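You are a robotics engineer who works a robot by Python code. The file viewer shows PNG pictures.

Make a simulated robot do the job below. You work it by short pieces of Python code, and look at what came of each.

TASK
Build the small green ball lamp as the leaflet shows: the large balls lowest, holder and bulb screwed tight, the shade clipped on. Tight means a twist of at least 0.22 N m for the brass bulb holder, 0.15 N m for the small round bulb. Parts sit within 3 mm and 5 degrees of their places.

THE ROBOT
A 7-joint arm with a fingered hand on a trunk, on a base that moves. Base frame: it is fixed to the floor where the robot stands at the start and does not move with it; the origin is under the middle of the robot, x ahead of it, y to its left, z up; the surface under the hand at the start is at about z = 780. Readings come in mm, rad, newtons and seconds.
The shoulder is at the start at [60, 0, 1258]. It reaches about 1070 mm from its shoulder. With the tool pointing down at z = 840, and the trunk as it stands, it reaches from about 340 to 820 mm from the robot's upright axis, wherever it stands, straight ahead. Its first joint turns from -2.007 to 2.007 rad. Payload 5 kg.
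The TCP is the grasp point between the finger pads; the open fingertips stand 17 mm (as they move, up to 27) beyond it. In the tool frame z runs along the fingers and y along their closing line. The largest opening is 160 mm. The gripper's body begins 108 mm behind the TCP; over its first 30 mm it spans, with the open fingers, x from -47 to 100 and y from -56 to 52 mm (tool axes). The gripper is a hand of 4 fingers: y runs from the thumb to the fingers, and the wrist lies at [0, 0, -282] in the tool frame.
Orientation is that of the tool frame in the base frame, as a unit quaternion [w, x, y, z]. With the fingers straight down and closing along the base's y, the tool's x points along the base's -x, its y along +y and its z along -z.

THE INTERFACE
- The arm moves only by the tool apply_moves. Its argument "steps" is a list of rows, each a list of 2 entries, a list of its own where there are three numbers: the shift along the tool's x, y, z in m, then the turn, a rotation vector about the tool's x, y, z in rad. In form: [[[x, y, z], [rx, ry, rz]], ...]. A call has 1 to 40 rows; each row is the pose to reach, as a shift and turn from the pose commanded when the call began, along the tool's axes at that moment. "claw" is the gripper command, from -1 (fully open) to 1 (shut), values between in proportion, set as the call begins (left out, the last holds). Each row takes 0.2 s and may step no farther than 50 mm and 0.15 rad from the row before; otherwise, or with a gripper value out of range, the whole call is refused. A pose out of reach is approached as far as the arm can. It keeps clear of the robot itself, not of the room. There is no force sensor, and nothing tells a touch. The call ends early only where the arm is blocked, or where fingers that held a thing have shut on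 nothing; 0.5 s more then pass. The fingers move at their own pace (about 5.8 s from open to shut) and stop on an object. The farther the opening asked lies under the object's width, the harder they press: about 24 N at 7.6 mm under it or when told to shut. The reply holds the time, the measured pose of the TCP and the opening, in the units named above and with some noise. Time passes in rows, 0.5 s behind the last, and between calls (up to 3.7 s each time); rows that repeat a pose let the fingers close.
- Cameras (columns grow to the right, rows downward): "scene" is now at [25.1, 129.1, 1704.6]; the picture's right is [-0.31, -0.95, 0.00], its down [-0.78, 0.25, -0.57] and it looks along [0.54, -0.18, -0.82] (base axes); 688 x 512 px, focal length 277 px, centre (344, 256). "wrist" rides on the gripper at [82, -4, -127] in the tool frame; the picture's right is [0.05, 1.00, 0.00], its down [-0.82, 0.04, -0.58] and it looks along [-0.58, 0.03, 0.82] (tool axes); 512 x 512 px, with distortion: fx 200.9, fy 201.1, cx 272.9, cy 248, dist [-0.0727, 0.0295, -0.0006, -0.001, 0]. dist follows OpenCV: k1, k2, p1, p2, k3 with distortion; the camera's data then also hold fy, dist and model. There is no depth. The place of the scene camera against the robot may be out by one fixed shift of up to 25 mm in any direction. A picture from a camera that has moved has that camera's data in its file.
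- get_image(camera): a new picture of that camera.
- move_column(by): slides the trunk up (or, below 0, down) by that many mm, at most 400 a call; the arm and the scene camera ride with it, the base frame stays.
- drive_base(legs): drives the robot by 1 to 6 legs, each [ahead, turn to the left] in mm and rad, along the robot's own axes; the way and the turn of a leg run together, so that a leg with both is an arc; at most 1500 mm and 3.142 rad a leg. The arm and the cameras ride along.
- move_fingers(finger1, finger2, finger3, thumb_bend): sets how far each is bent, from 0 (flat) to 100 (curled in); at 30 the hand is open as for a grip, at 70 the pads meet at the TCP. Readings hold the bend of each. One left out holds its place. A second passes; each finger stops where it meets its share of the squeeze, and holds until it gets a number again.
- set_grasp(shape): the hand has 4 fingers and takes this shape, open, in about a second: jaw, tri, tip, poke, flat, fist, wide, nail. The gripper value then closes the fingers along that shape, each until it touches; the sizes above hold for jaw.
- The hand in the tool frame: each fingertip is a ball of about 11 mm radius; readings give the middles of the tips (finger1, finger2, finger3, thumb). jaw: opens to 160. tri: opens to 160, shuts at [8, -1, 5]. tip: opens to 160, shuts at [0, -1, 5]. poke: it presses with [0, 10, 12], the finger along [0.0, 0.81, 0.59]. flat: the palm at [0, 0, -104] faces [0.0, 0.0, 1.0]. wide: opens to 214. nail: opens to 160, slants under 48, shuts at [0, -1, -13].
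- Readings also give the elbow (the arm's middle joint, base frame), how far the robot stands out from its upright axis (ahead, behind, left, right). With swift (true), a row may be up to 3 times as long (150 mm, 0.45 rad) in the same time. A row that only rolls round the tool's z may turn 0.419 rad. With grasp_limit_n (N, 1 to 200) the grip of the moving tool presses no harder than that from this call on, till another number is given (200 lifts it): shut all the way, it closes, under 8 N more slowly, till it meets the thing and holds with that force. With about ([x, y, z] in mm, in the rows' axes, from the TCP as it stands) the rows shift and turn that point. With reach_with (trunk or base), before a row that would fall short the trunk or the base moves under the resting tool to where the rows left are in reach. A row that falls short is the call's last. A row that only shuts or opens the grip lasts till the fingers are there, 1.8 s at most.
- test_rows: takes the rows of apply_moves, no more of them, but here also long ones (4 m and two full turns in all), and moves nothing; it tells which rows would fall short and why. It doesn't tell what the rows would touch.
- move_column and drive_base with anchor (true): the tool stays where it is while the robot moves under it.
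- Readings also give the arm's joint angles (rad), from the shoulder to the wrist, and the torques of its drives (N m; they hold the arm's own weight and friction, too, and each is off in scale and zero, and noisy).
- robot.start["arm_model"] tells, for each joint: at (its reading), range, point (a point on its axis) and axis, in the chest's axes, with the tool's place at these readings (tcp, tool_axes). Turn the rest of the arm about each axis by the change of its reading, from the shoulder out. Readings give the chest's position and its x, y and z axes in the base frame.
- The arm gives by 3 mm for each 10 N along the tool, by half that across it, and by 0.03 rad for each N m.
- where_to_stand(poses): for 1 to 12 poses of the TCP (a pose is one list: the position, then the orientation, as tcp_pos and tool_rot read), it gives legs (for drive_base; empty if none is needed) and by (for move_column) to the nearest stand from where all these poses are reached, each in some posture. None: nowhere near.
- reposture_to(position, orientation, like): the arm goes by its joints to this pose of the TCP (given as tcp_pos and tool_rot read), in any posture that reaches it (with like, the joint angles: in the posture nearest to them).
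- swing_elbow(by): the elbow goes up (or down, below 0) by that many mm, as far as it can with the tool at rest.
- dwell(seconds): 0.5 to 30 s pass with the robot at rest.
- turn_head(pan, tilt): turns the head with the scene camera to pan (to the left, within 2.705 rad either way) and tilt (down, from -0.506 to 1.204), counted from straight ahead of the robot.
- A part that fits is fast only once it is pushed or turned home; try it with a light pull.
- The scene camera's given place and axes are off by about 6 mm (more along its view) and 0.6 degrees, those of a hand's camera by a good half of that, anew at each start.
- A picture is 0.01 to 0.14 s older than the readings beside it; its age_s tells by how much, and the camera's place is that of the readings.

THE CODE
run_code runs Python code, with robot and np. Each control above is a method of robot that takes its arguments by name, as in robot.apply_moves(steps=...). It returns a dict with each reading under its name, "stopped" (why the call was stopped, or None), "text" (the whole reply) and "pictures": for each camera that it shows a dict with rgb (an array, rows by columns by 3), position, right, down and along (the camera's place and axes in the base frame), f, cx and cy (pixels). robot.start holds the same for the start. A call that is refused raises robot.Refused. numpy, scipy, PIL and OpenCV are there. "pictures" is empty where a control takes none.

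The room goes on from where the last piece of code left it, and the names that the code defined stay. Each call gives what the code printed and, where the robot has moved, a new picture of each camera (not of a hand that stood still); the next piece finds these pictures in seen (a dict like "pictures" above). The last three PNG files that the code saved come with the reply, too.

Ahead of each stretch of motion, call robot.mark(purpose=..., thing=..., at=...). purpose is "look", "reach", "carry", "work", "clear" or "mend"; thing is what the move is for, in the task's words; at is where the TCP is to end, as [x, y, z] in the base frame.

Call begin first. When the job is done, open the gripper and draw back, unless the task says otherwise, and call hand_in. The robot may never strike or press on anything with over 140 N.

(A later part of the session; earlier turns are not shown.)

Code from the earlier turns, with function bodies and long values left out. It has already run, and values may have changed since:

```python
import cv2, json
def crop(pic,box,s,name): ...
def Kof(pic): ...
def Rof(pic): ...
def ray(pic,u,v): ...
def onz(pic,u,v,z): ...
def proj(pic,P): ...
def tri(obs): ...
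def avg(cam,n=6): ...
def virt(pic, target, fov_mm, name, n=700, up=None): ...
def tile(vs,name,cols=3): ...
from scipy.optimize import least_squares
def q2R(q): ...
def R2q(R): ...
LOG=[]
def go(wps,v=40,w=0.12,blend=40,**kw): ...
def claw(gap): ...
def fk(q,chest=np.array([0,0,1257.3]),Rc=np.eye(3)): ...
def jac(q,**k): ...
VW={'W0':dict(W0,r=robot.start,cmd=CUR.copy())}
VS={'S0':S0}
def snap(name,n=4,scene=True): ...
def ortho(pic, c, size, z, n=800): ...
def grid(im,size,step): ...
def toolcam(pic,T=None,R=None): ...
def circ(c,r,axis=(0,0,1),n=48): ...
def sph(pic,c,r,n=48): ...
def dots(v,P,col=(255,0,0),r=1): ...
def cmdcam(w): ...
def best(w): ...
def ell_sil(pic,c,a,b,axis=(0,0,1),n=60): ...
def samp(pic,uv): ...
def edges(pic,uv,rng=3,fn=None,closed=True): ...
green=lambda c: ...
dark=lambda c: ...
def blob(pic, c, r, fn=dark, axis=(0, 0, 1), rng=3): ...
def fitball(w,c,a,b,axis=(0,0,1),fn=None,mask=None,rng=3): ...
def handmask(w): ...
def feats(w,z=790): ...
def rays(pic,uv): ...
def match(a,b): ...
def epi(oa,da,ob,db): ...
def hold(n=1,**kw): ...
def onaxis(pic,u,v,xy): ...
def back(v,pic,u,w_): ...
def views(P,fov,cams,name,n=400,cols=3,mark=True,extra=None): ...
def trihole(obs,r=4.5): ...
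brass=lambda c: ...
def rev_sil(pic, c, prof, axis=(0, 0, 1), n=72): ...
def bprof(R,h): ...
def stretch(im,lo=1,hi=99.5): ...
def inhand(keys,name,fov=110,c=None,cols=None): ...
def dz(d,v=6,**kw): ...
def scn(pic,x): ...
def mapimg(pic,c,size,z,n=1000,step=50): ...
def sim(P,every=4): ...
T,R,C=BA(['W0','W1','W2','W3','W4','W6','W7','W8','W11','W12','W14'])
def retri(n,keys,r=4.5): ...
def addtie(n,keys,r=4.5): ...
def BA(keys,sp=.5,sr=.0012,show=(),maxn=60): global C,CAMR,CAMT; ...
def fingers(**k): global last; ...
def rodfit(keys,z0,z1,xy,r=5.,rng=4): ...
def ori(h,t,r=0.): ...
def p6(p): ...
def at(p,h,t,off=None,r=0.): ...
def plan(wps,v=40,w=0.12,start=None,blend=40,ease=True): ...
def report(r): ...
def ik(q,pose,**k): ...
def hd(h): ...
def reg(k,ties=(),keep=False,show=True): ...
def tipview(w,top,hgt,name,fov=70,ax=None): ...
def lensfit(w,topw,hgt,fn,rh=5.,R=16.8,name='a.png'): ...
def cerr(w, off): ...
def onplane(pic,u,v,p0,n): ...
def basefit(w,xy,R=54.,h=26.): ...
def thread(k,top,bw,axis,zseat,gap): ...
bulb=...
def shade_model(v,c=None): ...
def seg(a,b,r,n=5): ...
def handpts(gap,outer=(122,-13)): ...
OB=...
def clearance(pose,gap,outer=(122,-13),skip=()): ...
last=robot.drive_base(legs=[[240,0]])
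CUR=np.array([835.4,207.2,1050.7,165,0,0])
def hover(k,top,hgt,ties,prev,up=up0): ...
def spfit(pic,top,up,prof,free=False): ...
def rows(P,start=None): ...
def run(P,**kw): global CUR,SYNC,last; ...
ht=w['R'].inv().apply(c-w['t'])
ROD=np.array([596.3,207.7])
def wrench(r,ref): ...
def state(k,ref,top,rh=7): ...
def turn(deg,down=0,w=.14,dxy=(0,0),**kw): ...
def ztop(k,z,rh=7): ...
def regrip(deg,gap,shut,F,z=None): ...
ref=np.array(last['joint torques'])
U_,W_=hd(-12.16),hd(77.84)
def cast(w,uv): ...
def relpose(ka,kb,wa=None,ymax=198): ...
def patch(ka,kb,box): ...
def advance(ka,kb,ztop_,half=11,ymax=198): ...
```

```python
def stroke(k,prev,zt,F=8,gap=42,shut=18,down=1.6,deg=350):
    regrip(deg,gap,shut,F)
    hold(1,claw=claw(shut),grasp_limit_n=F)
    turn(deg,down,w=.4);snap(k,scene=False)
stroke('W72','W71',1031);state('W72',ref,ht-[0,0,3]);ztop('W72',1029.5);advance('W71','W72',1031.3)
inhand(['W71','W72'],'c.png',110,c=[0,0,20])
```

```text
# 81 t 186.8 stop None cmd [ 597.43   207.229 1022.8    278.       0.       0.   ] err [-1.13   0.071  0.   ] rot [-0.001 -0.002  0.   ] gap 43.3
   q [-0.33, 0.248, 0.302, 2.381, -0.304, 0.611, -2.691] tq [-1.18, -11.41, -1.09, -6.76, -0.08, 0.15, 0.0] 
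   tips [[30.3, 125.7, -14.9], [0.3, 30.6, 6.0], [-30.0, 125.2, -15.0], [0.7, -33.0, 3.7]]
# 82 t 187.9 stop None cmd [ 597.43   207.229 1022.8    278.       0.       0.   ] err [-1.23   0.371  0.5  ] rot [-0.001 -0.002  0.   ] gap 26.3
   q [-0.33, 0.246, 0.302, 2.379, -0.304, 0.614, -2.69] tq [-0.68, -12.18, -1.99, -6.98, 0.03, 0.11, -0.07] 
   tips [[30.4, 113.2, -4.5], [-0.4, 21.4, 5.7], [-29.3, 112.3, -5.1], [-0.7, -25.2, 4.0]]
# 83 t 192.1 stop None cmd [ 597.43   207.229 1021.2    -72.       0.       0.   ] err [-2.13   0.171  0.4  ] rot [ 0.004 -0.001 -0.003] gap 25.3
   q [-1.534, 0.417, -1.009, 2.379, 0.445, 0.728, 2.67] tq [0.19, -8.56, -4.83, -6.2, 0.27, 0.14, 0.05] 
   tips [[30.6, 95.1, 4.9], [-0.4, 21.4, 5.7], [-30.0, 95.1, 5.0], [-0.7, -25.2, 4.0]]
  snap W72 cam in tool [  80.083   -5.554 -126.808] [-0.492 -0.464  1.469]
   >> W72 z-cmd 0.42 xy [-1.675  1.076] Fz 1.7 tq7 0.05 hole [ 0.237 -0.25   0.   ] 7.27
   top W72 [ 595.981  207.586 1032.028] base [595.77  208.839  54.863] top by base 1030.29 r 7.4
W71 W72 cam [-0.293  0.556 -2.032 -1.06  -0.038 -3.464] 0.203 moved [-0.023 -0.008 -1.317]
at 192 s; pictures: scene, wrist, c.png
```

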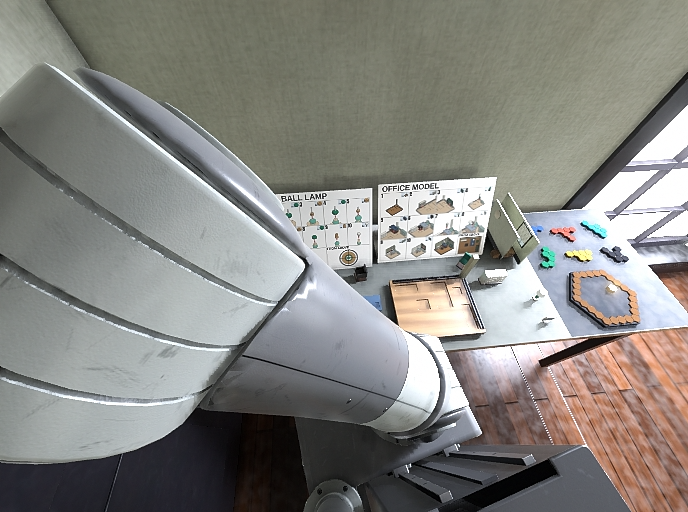

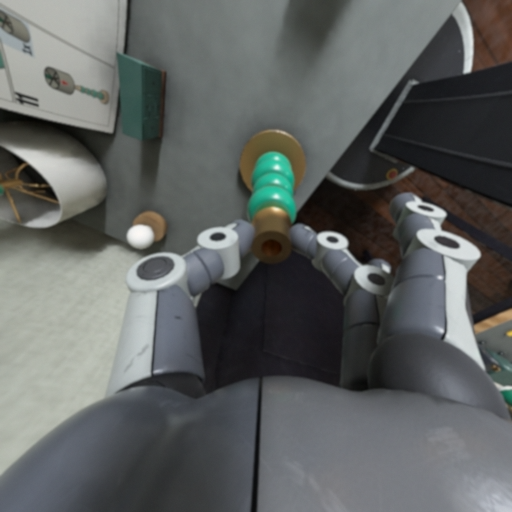

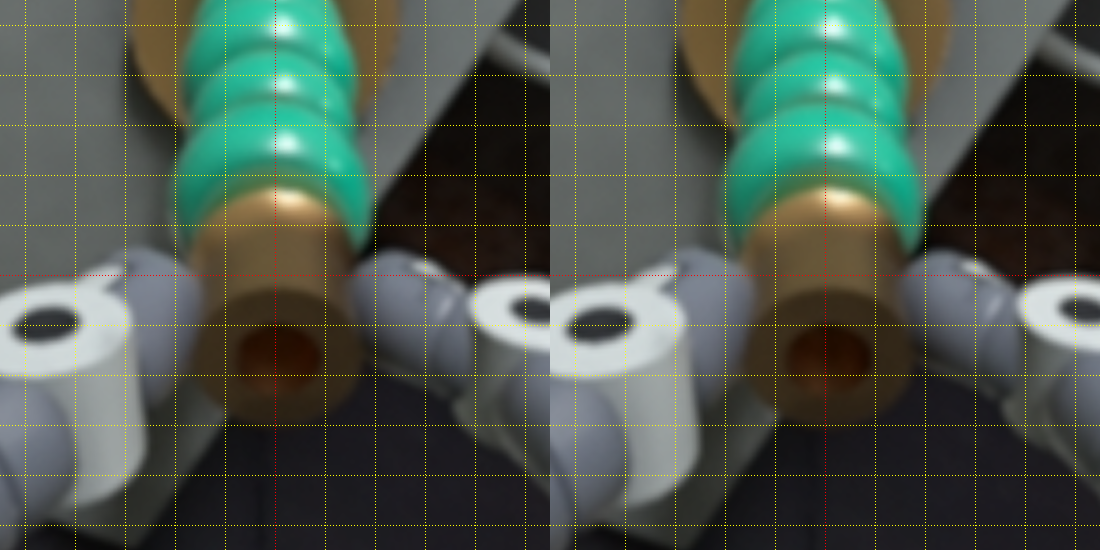

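```python
stroke('W73','W72',1030,down=1.4);state('W73',ref,ht-[0,0,3]);ztop('W73',1028.5);advance('W72','W73',1030.3)
inhand(['W72','W73'],'c.png',110,c=[0,0,20])
```

```text
# 84 t 197.4 stop None cmd [ 597.43   207.229 1021.2    278.       0.       0.   ] err [-1.43  -0.229 -1.4  ] rot [-0.001 -0.002  0.006] gap 42.6
   q [-0.316, 0.253, 0.316, 2.379, -0.314, 0.607, -2.684] tq [-0.01, -11.16, -0.42, -6.23, 0.16, 0.05, 0.0] 
   tips [[30.1, 123.8, -13.2], [0.7, 31.2, 6.4], [-30.0, 122.7, -13.0], [0.0, -34.5, 3.5]]
# 85 t 198.5 stop None cmd [ 597.43   207.229 1021.2    278.       0.       0.   ] err [-1.63  -0.329 -1.8  ] rot [-0. -0.  0.] gap 26.6
   q [-0.316, 0.255, 0.316, 2.379, -0.314, 0.607, -2.679] tq [-0.72, -11.39, -0.37, -6.7, -0.11, 0.0, -0.02] 
   tips [[29.6, 111.7, -3.9], [-0.2, 22.1, 6.3], [-30.3, 110.4, -3.3], [0.1, -24.9, 2.3]]
# 86 t 202.5 stop None cmd [ 597.43   207.229 1019.8    -72.       0.       0.   ] err [-1.23  -1.529  0.2  ] rot [ 0.  0. -0.] gap 25.6
   q [-1.517, 0.412, -0.99, 2.379, 0.431, 0.719, 2.684] tq [-0.5, -9.99, -4.03, -6.41, 0.4, 0.08, 0.23] 
   tips [[30.2, 93.9, 4.2], [-0.2, 22.1, 6.3], [-30.6, 105.3, 0.9], [0.1, -24.9, 2.3]]
  snap W73 cam in tool [  80.443   -4.909 -127.   ] [-0.493 -0.466  1.465]
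   >> W73 z-cmd 0.35 xy [-1.533 -0.304] Fz 0.1 tq7 0.23 hole [-0.671 -0.203  0.   ] 7.34
   top W73 [ 595.661  207.468 1030.019] base [595.774 207.603  54.776] top by base 1029.9 r 7.44
W72 W73 cam [ 0.202  0.039 -0.975 -3.012 -0.827  2.074] 0.172 moved [-0.102 -0.036 -0.576]
at 203 s; pictures: scene, wrist, c.png
```

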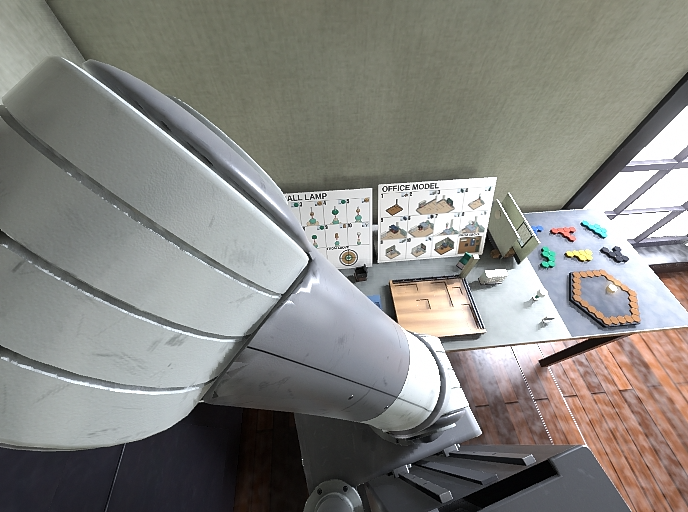

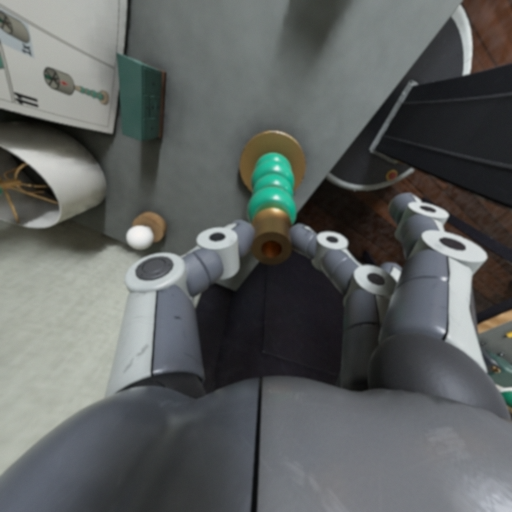

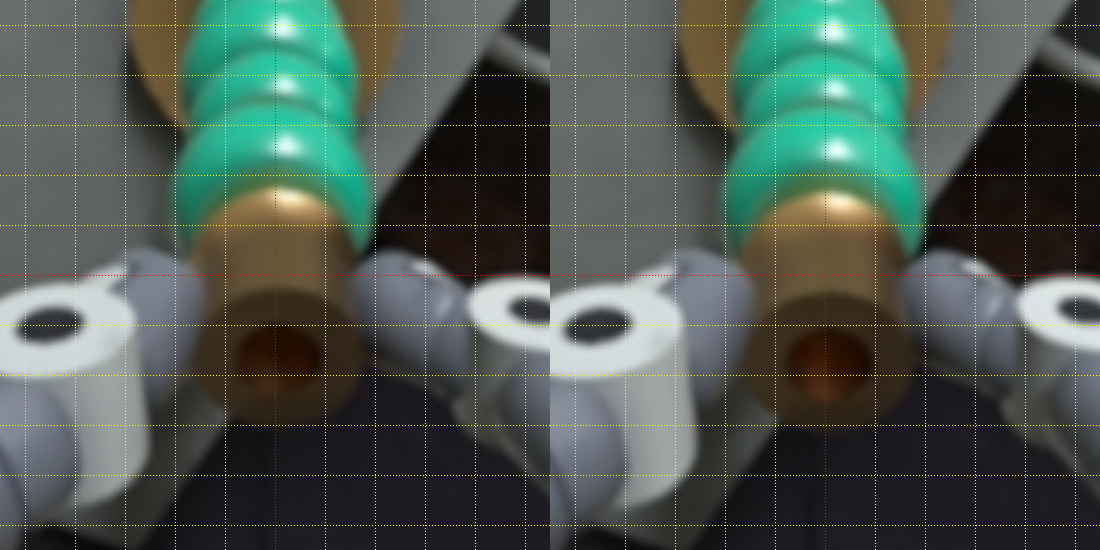

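```python
t7=np.array([l['r']['joint torques'][6] for l in LOG if abs(l['cmd'][4])<1 and LOG.index(l)<73]) if False else np.array([l['r']['joint torques'][6] for i,l in enumerate(LOG) if abs(l['cmd'][4])<1 and i<73])
print('baseline',t7.mean(),t7.std(),len(t7));T0=t7.mean()
def nudge(deg,n,**kw):
    global CUR,last
    o=[]
    for i in range(n):
        B=CUR.copy();B[3]-=deg
        last=robot.apply_moves(steps=rows([B]),**(kw if i==0 else {}));CUR=B;LOG.append(dict(r=last,cmd=CUR.copy()))
        e=(q2R(last['tool_rot'])*ori(*CUR[3:]).inv()).as_rotvec();o.append(last['joint torques'][6]-T0)
        print(last['t'],last['stopped'],'h',CUR[3],'twist %.2f'%o[-1],'lag %.3f'%e[2],'gap',last['finger_gap'],last['joint torques'][3:6],last['fingertips'][1],last['fingertips'][3])
        if last['stopped']:break
    print('mean',np.mean(o));return o
o=nudge(5,5,claw=claw(16),grasp_limit_n=14);snap('W74')
inhand(['W73','W74'],'c.png',130,c=[0,0,40])
```

```text
baseline 0.04741935483870968 0.06559739087727763 31
203.2 None h -77.0 twist 0.26 lag 0.004 gap 24.1 [-6.19, 0.49, 0.19] [-0.2, 21.1, 6.4] [-0.1, -25.2, 4.0]
203.9 None h -82.0 twist 0.20 lag 0.000 gap 24.1 [-6.12, 0.54, 0.28] [-0.2, 21.1, 6.4] [-0.1, -25.2, 4.0]
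204.3 None h -87.0 twist 0.19 lag 0.010 gap 24.1 [-7.55, 1.3, 0.51] [-0.2, 21.1, 6.4] [-0.1, -25.2, 4.0]
205.0 None h -92.0 twist 0.02 lag -0.002 gap 24.2 [-8.67, 1.41, -0.08] [-0.2, 21.1, 6.4] [0.8, -23.9, 4.2]
205.5 None h -97.0 twist 0.25 lag 0.005 gap 23.8 [-8.41, 1.41, -0.19] [-0.2, 21.1, 6.4] [0.8, -23.9, 4.2]
mean 0.1865806451612903
  snap W74 cam in tool [  81.853   -4.776 -127.985] [-0.491 -0.467  1.469]
at 206 s; pictures: scene, wrist, c.png
```

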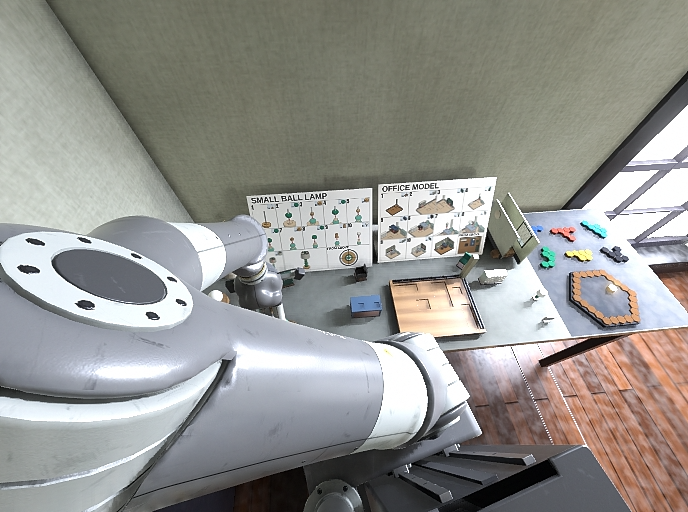

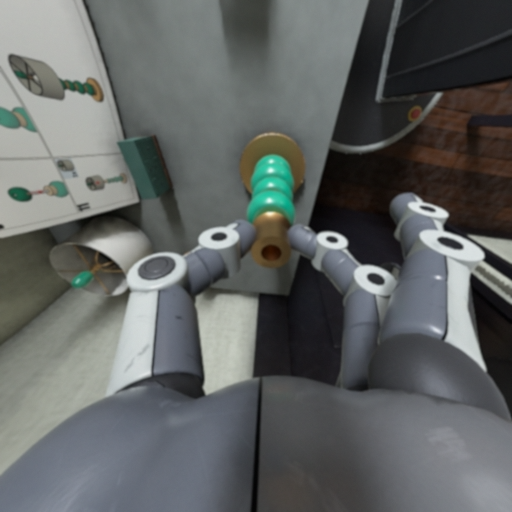

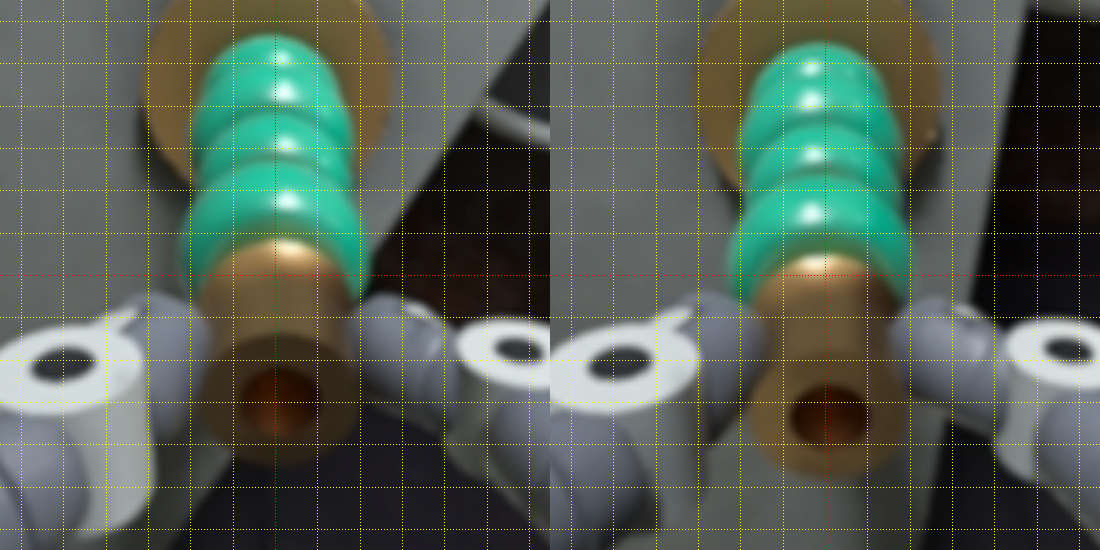

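```python
print(last['text']);print(CUR);ztop('W74',1029)
regrip(300,44,18,8);print(last['elbow']);snap('W75');ztop('W75',1029)
w=reg('W75',[]);print(basefit(w,ROD))
inhand(['W74','W75'],'c.png',130,c=[0,0,40])
```

```text
t: 205.5
tcp_pos: [594.2, 205.5, 1018.8]
tool_rot: [-0.002, -0.664, 0.747, 0.001]
finger_gap: 23.8
shape: tip
bend: [27.0, 65.0, 17.0, 64.0]
fingertips: [[29.4, 95.4, 3.7], [-0.2, 21.1, 6.4], [-29.8, 104.8, 1.4], [0.8, -23.9, 4.2]]
joint angles: [-1.679, 0.564, -1.199, 2.381, 0.616, 0.853, 2.882]
joint torques: [-1.82, -10.27, -6.13, -8.41, 1.41, -0.19, 0.3]
elbow: [312.6, 220.1, 1577.1]
joints allow a turn about the tool's z of: [1.222, -6.283]
trunk travel left (down, up): [-867.0, 123.0]
robot x, y, heading: [242.8, 2.7, -0.004]
stands out: [434.0, 302.0, 345.0, 345.0]
chest position: [239.5, 0.4, 1257.4]
chest axes: [[1.0, -0.0015, 0.0005], [0.0015, 1.0, -0.0002], [-0.0005, 0.0002, 1.0]]
head pan, tilt: [-0.312, 0.965]
[ 597.43   207.229 1019.8    -97.       0.       0.   ]
   top W74 [ 594.737  207.828 1031.582] base [593.985 208.235  54.575] top by base 1031.12 r 7.24
# 92 t 210.4 stop None cmd [ 597.43   207.229 1019.8    203.       0.       0.   ] err [-1.83  -0.329 -0.4  ] rot [ 0.002 -0.002  0.001] gap 44.3
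   q [-0.592, 0.243, 0.023, 2.381, -0.164, 0.597, -1.504] tq [-1.04, -10.7, -1.96, -5.85, 0.05, 0.0, 0.14] 
   tips [[30.1, 125.2, -15.2], [0.0, 34.0, 6.5], [-29.8, 125.5, -14.7], [-0.2, -34.4, 4.4]]
[409.6, 71.7, 1621.7]
  snap W75 cam in tool [  82.036   -2.995 -126.999] [-0.491 -0.468  1.467]
   top W75 [ 595.299  209.723 1026.446] base [593.936 209.109  54.837] top by base 1028.53 r 7.22
res 0.18506652438243668 tie px 0.10848243068258016 T [  83.285   -2.637 -126.203] +- [0.268 0.217 0.529] dR [-0.004 -0.004  0.   ]
   W75 tcp-cmd [-2.139 -0.01  -0.8  ] [ 0.001 -0.003 -0.   ] vs readings [ 0.313 -0.532 -0.443 -0.94  -0.388 -1.109]
(array([594.13, 208.65,  54.74]), 54, np.float64(0.2264111536095468))
at 210 s; pictures: scene, wrist, c.png
```

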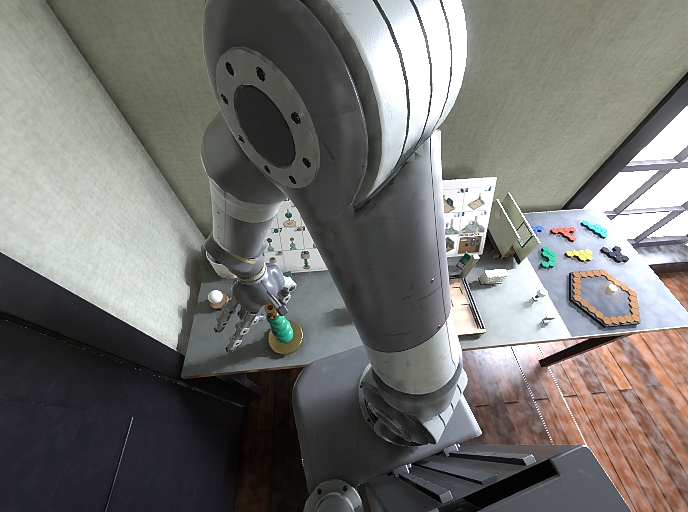

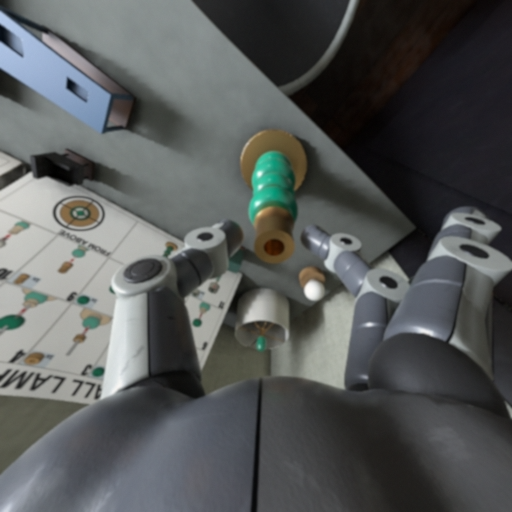

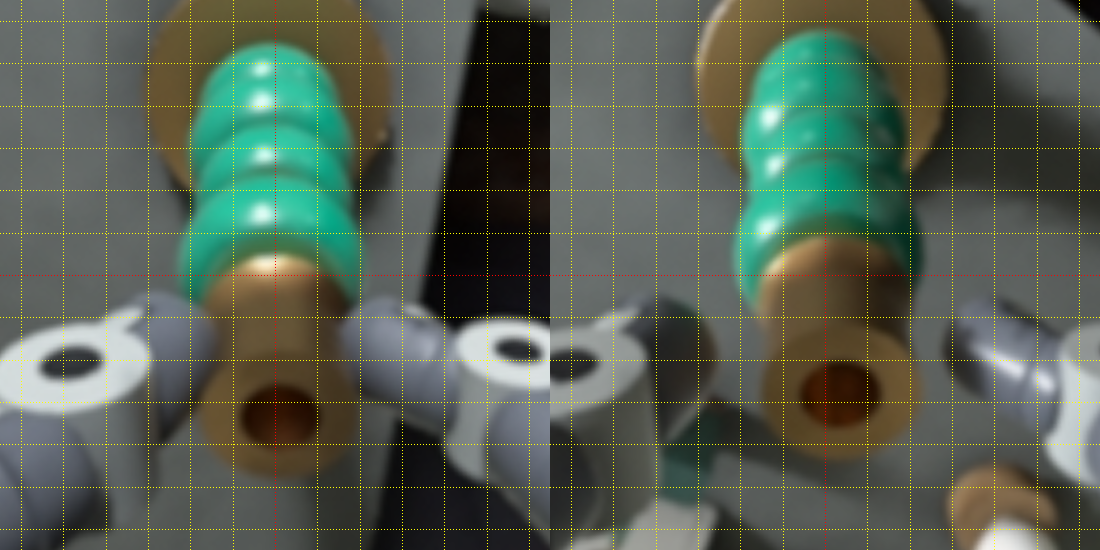

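```python
ROD=np.array([594.1,208.8]);w=C['W75']
B=CUR.copy();B[:2]+=ROD-w['t'][:2];B[2]+=1.5
run(np.array([B]*5),claw=claw(14),grasp_limit_n=24);ref=np.array(last['joint torques']);snap('W76',scene=False)
B=CUR.copy();B[2]-=5.5;run(plan([B],v=3));print('Fz',wrench(last,ref));snap('W77',scene=False)
o=[]
for i in range(8):
    o+=nudge(4,1);print('   Fz %.1f'%wrench(last,ref))
    if o[-1]>.48 or (len(o)>=3 and np.mean(o[-3:])>.33):break
snap('W78',scene=False);inhand(['W76','W77','W78'],'c.png',130,c=[0,0,40])
```

```text
# 93 t 212.4 stop None cmd [ 596.239  208.81  1021.3    203.       0.       0.   ] err [-1.539 -1.21  -1.1  ] rot [ 0.003 -0.004 -0.003] gap 24.0
   q [-0.595, 0.239, 0.024, 2.382, -0.162, 0.6, -1.499] tq [-0.19, -12.33, -1.07, -7.23, 0.13, 0.08, 0.09] 
   tips [[29.9, 97.7, 2.7], [0.2, 21.8, 5.9], [-30.7, 95.4, 3.2], [0.2, -24.3, 3.3]]
  snap W76 cam in tool [  80.108   -2.766 -127.55 ] [-0.489 -0.463  1.467]
# 94 t 213.3 stop None cmd [ 596.239  208.81  1015.8    203.       0.       0.   ] err [-1.239 -0.11   3.1  ] rot [ 0.003 -0.004 -0.003] gap 24.1
   q [-0.595, 0.244, 0.024, 2.381, -0.161, 0.595, -1.497] tq [-1.33, -10.52, -1.4, -6.31, 0.1, 0.02, 0.07] 
   tips [[29.8, 95.6, 4.8], [0.2, 21.8, 5.9], [-30.1, 94.3, 4.0], [0.2, -24.3, 3.3]]
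Fz 4.630158000159833
  snap W77 cam in tool [  80.961   -2.731 -127.854] [-0.49  -0.465  1.467]
214.0 None h 199.0 twist 0.08 lag 0.004 gap 24.1 [-5.28, 0.08, 0.2] [0.2, 21.8, 5.9] [0.2, -24.3, 3.3]
mean 0.08258064516129032
   Fz 8.2
214.4 None h 195.0 twist 0.27 lag 0.007 gap 24.1 [-5.38, 0.3, 0.14] [0.3, 20.5, 6.3] [0.2, -24.3, 3.3]
mean 0.2725806451612903
   Fz 7.9
215.0 None h 191.0 twist 0.27 lag 0.006 gap 24.1 [-5.09, 0.71, 0.47] [0.3, 20.5, 6.3] [0.2, -24.3, 3.3]
mean 0.2725806451612903
   Fz 8.5
215.4 None h 187.0 twist 0.32 lag 0.008 gap 24.1 [-5.55, 0.41, 0.37] [0.3, 20.5, 6.3] [0.2, -24.3, 3.3]
mean 0.3225806451612903
   Fz 8.4
216.1 None h 183.0 twist 0.29 lag 0.008 gap 24.2 [-6.36, 0.34, -0.25] [0.2, 21.3, 4.6] [0.2, -24.3, 3.3]
mean 0.29258064516129034
   Fz 4.9
216.6 None h 179.0 twist 0.34 lag 0.011 gap 24.7 [-5.82, 0.5, -0.21] [0.2, 21.3, 4.6] [0.2, -24.3, 3.3]
mean 0.34258064516129033
   Fz 3.8
217.2 None h 175.0 twist 0.30 lag 0.011 gap 24.7 [-6.59, 0.47, -0.11] [0.2, 21.3, 4.6] [0.2, -24.3, 3.3]
mean 0.3025806451612903
   Fz 3.9
217.9 None h 171.0 twist 0.25 lag 0.009 gap 24.7 [-7.1, 0.31, -0.4] [0.2, 21.3, 4.6] [0.2, -24.3, 3.3]
mean 0.2525806451612903
   Fz 3.9
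  snap W78 cam in tool [  82.221   -3.904 -126.625] [-0.491 -0.468  1.469]
at 218 s; pictures: scene, wrist, c.png
```

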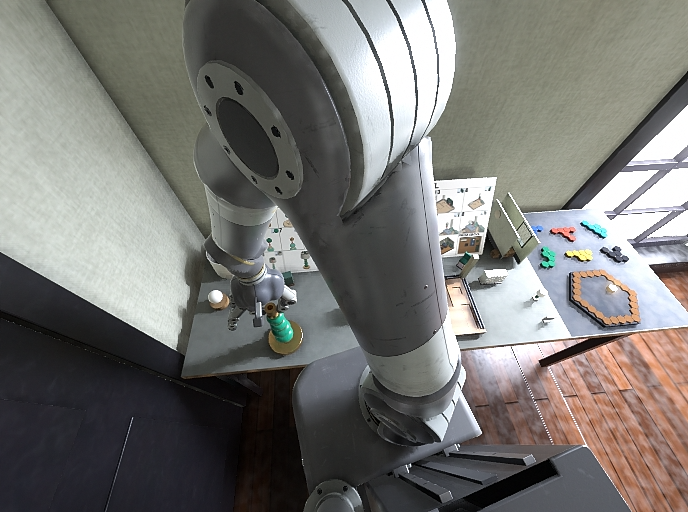

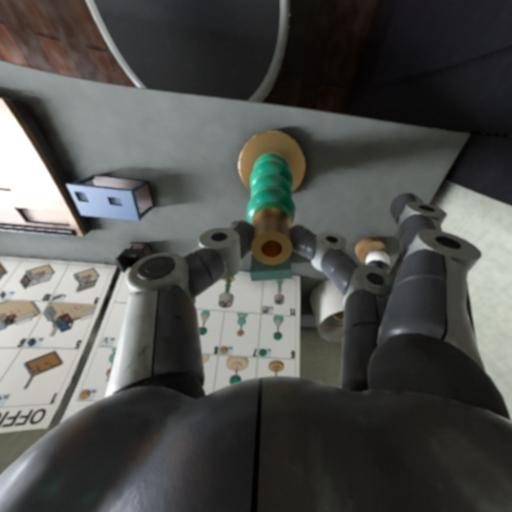

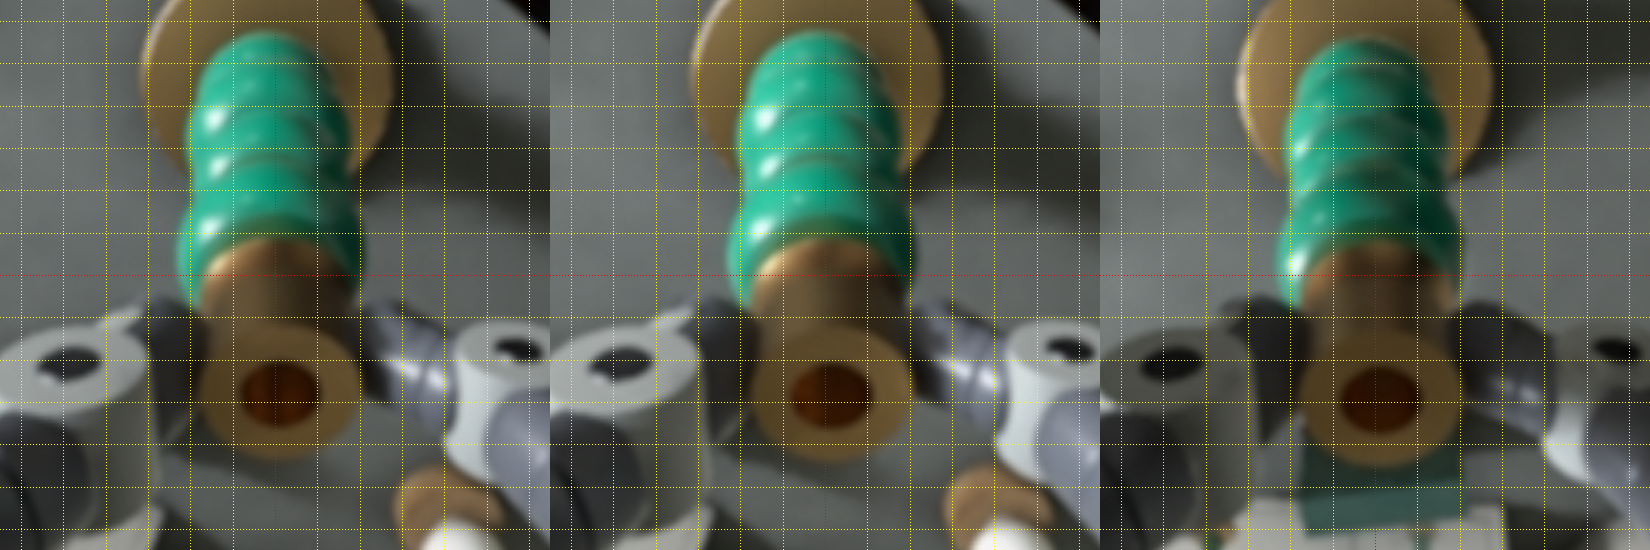

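```python
def readings(n):
    global last
    o=[]
    for i in range(n):
        last=robot.dwell(seconds=.5);o.append(last['joint torques']+[(q2R(last['tool_rot'])*ori(*CUR[3:]).inv()).as_rotvec()[2]])
    o=np.array(o);print('tq7',o[:,6],'mean',o.mean(0));return o
o1=readings(6);snap('W79',scene=False);print(relpose('W78','W79')[1:]);ztop('W79',1029);print(last['text'])
```

```text
tq7 [0.4  0.3  0.31 0.37 0.28 0.43] mean [  0.103 -10.872  -2.088  -6.33    0.263  -0.342   0.348   0.009]
  snap W79 cam in tool [  82.236   -3.805 -126.724] [-0.491 -0.468  1.469]
(array([-0.07 ,  0.115,  0.034,  0.053, -0.619, -0.324]), np.float64(0.028821167284206695))
   top W79 [ 594.226  209.969 1029.796] base [595.609 209.918  54.937] top by base 1027.87 r 7.17
t: 220.9
tcp_pos: [595.8, 209.7, 1018.4]
tool_rot: [-0.001, 0.074, 0.997, 0.003]
finger_gap: 24.7
shape: tip
bend: [27.0, 65.0, 27.0, 64.0]
fingertips: [[29.8, 95.6, 4.8], [0.2, 21.3, 4.6], [-30.1, 94.3, 4.0], [0.2, -24.3, 3.3]]
joint angles: [-0.728, 0.25, -0.12, 2.379, -0.082, 0.595, -1.025]
joint torques: [0.47, -10.63, -2.2, -6.9, 0.24, -0.22, 0.43]
elbow: [404.1, 85.4, 1621.7]
trunk travel left (down, up): [-867.0, 123.0]
robot x, y, heading: [242.8, 2.7, -0.004]
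stands out: [418.0, 302.0, 345.0, 345.0]
chest position: [238.6, 0.2, 1256.6]
chest axes: [[1.0, -0.0015, 0.0004], [0.0015, 1.0, 0.0], [-0.0004, 0.0, 1.0]]
head pan, tilt: [-0.312, 0.965]
at 221 s; pictures: scene, wrist
```

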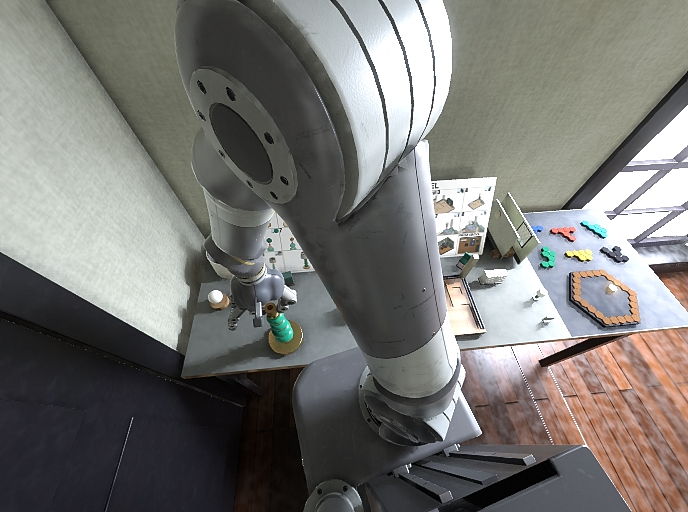

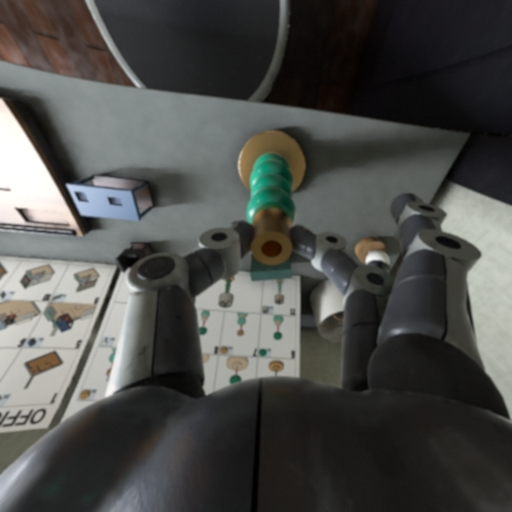

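```python
robot.mark(purpose='clear',thing='brass bulb holder',at=[596,209,1075])
B=CUR.copy();B[2]+=3;run(np.array([B]*5),claw=claw(46))
o2=readings(6);snap('W80');print('twist',o1[:,6].mean()-o2[:,6].mean());print(relpose('W79','W80')[1:]);ztop('W80',1029)
w=reg('W80',[]);print(basefit(w,ROD))
crop(VS['W80'],(235,270,335,370),8,'a.png')
```

```text
# 103 t 222.7 stop None cmd [ 596.239  208.81  1018.8    171.       0.       0.   ] err [-1.239 -0.11   0.2  ] rot [ 0.002  0.002 -0.005] gap 46.4
   q [-0.733, 0.246, -0.122, 2.379, -0.087, 0.602, -1.011] tq [-0.59, -10.67, -1.03, -6.58, 0.07, -0.02, 0.01] 
   tips [[30.1, 125.1, -15.0], [0.1, 33.0, 6.4], [-30.0, 125.5, -15.3], [-0.5, -35.9, 4.3]]
tq7 [ 0.05 -0.02  0.07  0.04  0.05 -0.01] mean [ -0.747 -11.732  -1.432  -6.822   0.128  -0.023   0.03   -0.005]
  snap W80 cam in tool [  81.648   -3.45  -127.531] [-0.491 -0.464  1.465]
twist 0.31833333333333336
(array([ 0.199,  1.207,  0.967, -3.1  ,  0.441, -9.481]), np.float64(0.09061370065307983))
   top W80 [ 594.185  209.483 1029.19 ] base [594.671 209.318  55.051] top by base 1028.48 r 7.21
res 0.16579307793145157 tie px 0.10356088027495565 T [  83.274   -2.661 -126.202] +- [0.275 0.233 0.543] dR [-0.004 -0.004  0.   ]
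   W80 tcp-cmd [-1.459  0.306  0.567] [ 0.002  0.002 -0.004] vs readings [ 0.65  -0.458  0.607 -0.581 -0.424 -0.157]
(array([595.328, 208.924,  55.112]), 54, np.float64(0.2538329422341087))
at 226 s; pictures: scene, wrist, a.png
```

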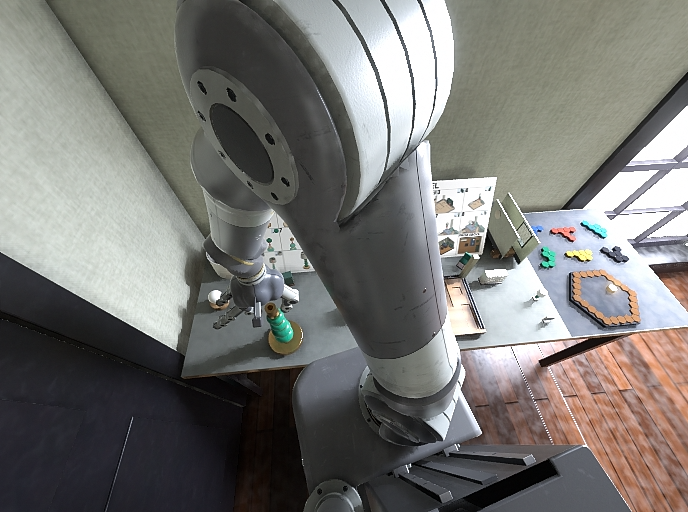

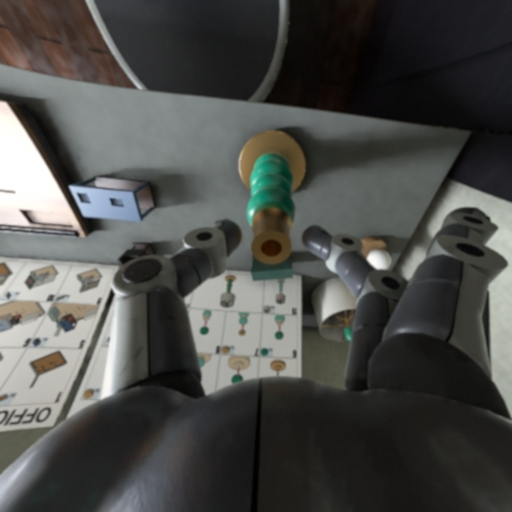

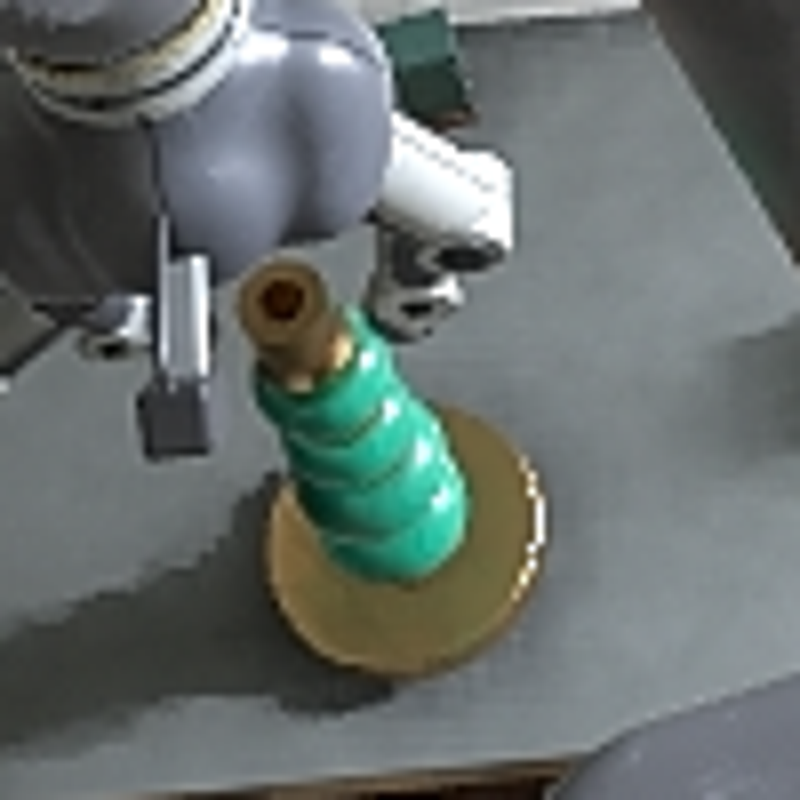

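```python
ROD=np.array([594.6,209.2])
white=lambda c:c[...,2]
o=[];ks=['W7','W8','W11','W24','W28','W32','W39','W48','W61','W62']
for k in ks:
    w=C[k];dn=np.array([0,0,1.]);d=bulb-w['position'];d/=np.linalg.norm(d);dn=dn-d*(dn@d);dn/=np.linalg.norm(dn)
    c,e=fitball(w,bulb,23,23,mask=lambda S:S@dn>-6);o.append((w,*proj(w,c)[0]));print(k,c,round(e,2))
bulb,e=tri(o);print(bulb,e)
def bm(v): return np.vstack([sph(v,bulb,23),np.array([[*bulb[:2],z] for z in range(780,830,5)])])
vs=views(bulb-[0,0,15],90,[C[k] for k in('W12','W28','W48','W61','W62','W57')],None,500,3,mark=False)
for v in vs: v['rgb']=stretch(v['rgb']);dots(v,bm(v),(255,0,0),.8);dots(v,np.vstack([circ([*bulb[:2],779.3],30),circ([*bulb[:2],800],30)]),(0,0,255),.8)
tile(vs,'a.png')
```

```text
W7 [788.673 405.356 832.894] 0.1
W8 [789.002 405.992 832.007] 0.08
W11 [788.259 405.172 832.409] 0.08
W24 [787.52  404.801 833.485] 0.01
W28 [792.218 408.777 828.195] 0.1
W32 [790.936 408.093 829.161] 0.03
W39 [791.017 407.526 829.099] 0.1
W48 [791.957 411.98  824.037] 0.1
W61 [792.233 410.838 826.179] 0.12
W62 [792.911 413.286 825.911] 0.19
[791.357 408.461 828.529] [0.33, 0.12, 0.24, 0.26, 0.36, 0.07, 0.7, 1.02, 0.46, 0.06]
at 226 s; pictures: a.png
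```

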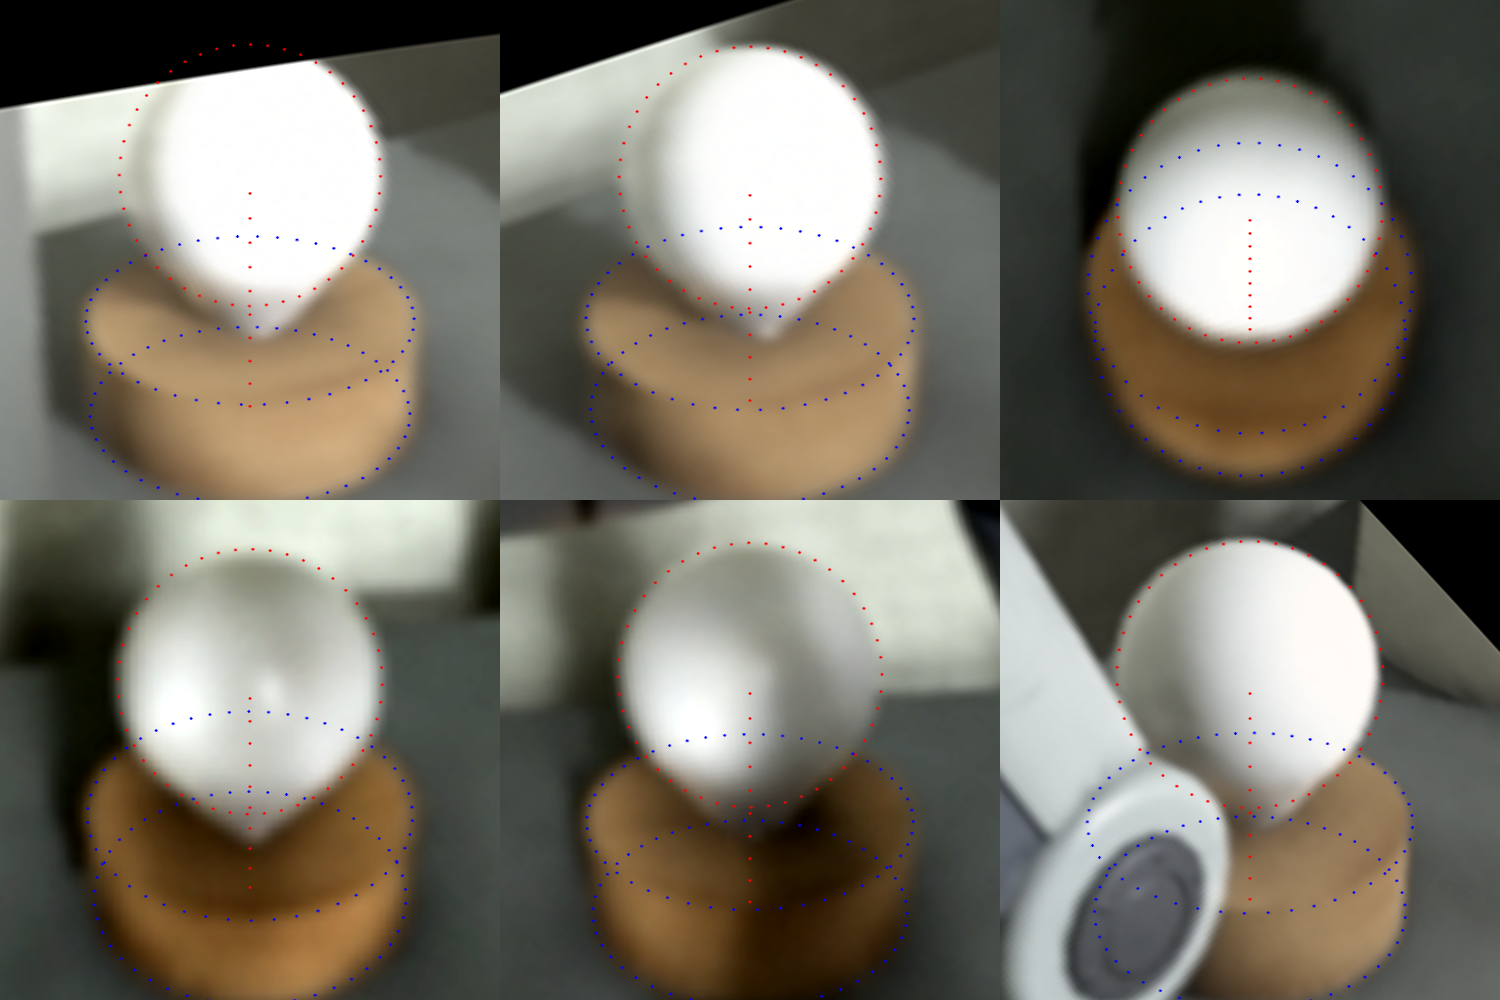

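```python
OB['lamp']=(594.6,209.2,30,1030);OB.pop('holder',None)
for h in(230,245,260,275): print(h,clearance(at(bulb,h,0),66,skip=['bulb','stand']))
b=CUR.copy();b[2]=1075;b[3]=180
g=at(bulb+[0,0,55],265,0,[0,0,5]);m=at([740,355,1060],245,0)
P=plan([b,m,g],v=35,blend=40,w=.14);sim(P)
print([min(clearance(p,66).values()) for p in P])
t=robot.test_rows(steps=rows(P))['text'];print(t)
if t.startswith('every') and min(min(clearance(p,66).values()) for p in P[3:])>12:
    robot.mark(purpose='reach',thing='small round bulb',at=[791,408,834])
    run(P,claw=claw(66));snap('W81');w=reg('W81',[]);print(cerr(w,[0,0,5]),fitball(w,bulb,23,23))
```

```text
230 {'shade': 18.9, 'lamp': 146.8, 'cab': 121.7, 'leaf': 114.0, 'wall': 25.3}
245 {'shade': 13.2, 'lamp': 154.3, 'cab': 137.2, 'leaf': 124.6, 'wall': 52.5}
260 {'shade': 14.6, 'lamp': 160.7, 'cab': 132.3, 'leaf': 139.3, 'wall': 60.0}
275 {'shade': 22.7, 'lamp': 133.5, 'cab': 132.3, 'leaf': 139.6, 'wall': 60.2}
[ 596.239  208.81  1030.149  172.818    0.       0.   ] [-0.729  0.221 -0.123  2.369 -0.113  0.642 -1.047] 0.0
[ 640.417  253.942 1071.917  200.038    0.       0.   ] [-0.689  0.253 -0.054  2.164 -0.201  0.845 -1.521] 0.0
[ 709.234  324.244 1067.115  231.251    0.       0.   ] [-0.626  0.459  0.053  1.856 -0.288  0.965 -2.028] 0.0
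[763.718 380.054 982.671 254.331   0.      0.   ] [-0.595  0.755  0.127  1.6   -0.366  0.927 -2.342] 0.0
[791.357 408.461 888.529 265.      0.      0.   ] [-0.595  1.     0.15   1.41  -0.415  0.868 -2.469] 0.0
[1.9, 10.0, 23.4, 27.0, 35.4, 54.0, 78.3, 105.1, 114.1, 119.9, 113.4, 104.8, 93.6, 82.4, 52.5, 33.5, 25.3]
every row is in reach
fingertips at the last pose, as now bent (base frame): [[663.0, 389.0, 903.0], [758.0, 411.0, 883.0], [669.0, 449.0, 903.0], [826.0, 405.0, 885.0]]
# 104 t 229.6 stop None cmd [791.357 408.461 888.529 265.      0.      0.   ] err [-1.757 -0.061  0.271] rot [0.    0.003 0.001] gap 65.5
   q [-0.581, 1.002, 0.175, 1.414, -0.442, 0.871, -2.454] tq [-0.54, -23.46, 0.06, -7.19, 0.09, 0.08, -0.01] 
   tips [[30.1, 125.1, -15.0], [-0.2, 42.5, 6.2], [-30.0, 125.5, -15.3], [-0.1, -45.2, 3.7]]
  snap W81 cam in tool [  82.13    -5.336 -127.906] [-0.492 -0.466  1.466]
res 0.1701387523662108 tie px 0.10700457569147588 T [  83.349   -2.67  -126.2  ] +- [0.281 0.236 0.546] dR [-0.004 -0.004  0.   ]
   W81 tcp-cmd [-1.916  0.079  0.303] [0.    0.003 0.002] vs readings [-0. -0.  0.  0. -0.  0.]
[-1.933  0.08   0.303] (array([789.883, 409.313, 827.597]), np.float64(0.10189309627486487))
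at 230 s; pictures: scene, wrist
```

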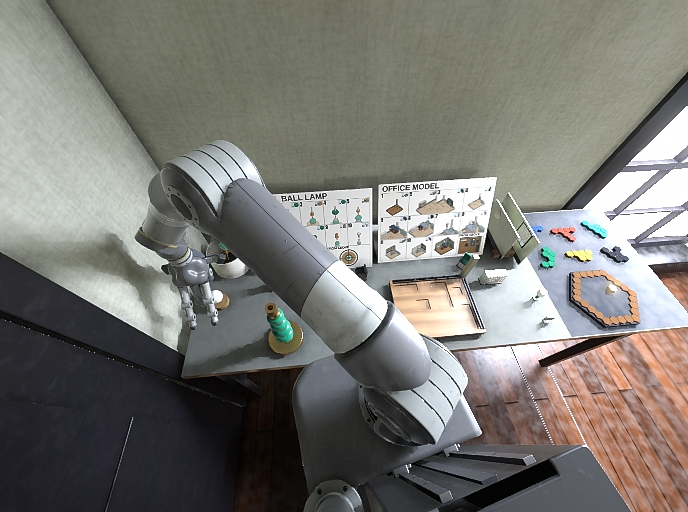

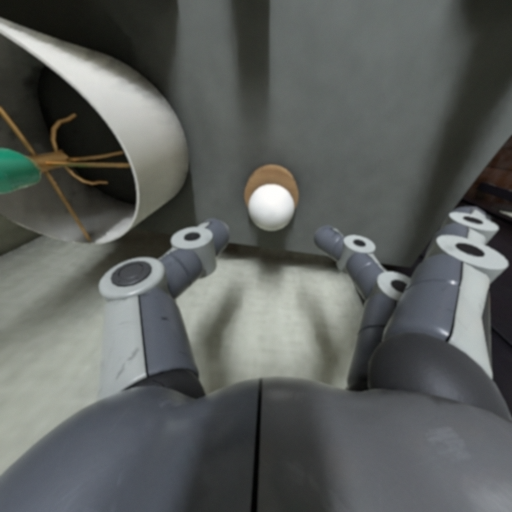

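```python
go([at([791.7,408.8,828.6],272,0,[0,0,5])],v=14);snap('W82',scene=False)
c0,e=fitball(toolcam(VW['W82']),[0,0,5],23,23);print('globe in tool',c0,e)
if abs(c0[0])<2.5 and abs(c0[1])<2.5:
    hold(1,claw=claw(38),grasp_limit_n=6);snap('W83',scene=False)
    print(fitball(toolcam(VW['W83']),[0,0,5],23,23,mask=lambda S:abs(S[:,1])<19))
    inhand(['W82','W83'],'c.png',100)
```

```text
# 105 t 231.1 stop None cmd [791.7 408.8 833.6 272.    0.    0. ] err [-1.3 -1.1 -0.3] rot [-0.001 -0.001 -0.004] gap 65.5
   q [-0.585, 1.107, 0.171, 1.372, -0.449, 0.794, -2.531] tq [-1.49, -23.56, -0.03, -7.88, 0.16, 0.12, 0.1] 
   tips [[30.1, 125.1, -15.0], [-0.2, 42.5, 6.2], [-30.0, 125.5, -15.3], [-0.1, -45.2, 3.7]]
  snap W82 cam in tool [  80.159   -4.591 -127.079] [-0.492 -0.469  1.466]
globe in tool [-1.479  0.036  6.553] 0.10265269496170765
# 106 t 232.4 stop None cmd [791.7 408.8 833.6 272.    0.    0. ] err [-1.4 -1.  -0.3] rot [-0.001 -0.004 -0.004] gap 42.0
   q [-0.585, 1.107, 0.171, 1.374, -0.449, 0.792, -2.529] tq [-0.75, -22.35, -0.23, -7.84, 0.21, 0.14, 0.11] 
   tips [[29.9, 114.0, -7.1], [0.5, 31.0, 6.1], [-30.1, 113.1, -6.5], [0.1, -32.5, 3.8]]
  snap W83 cam in tool [  80.161   -4.85  -126.962] [-0.494 -0.468  1.467]
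(array([-1.125,  0.616,  6.096]), np.float64(0.097360076961843))
at 232 s; pictures: scene, wrist, c.png
```

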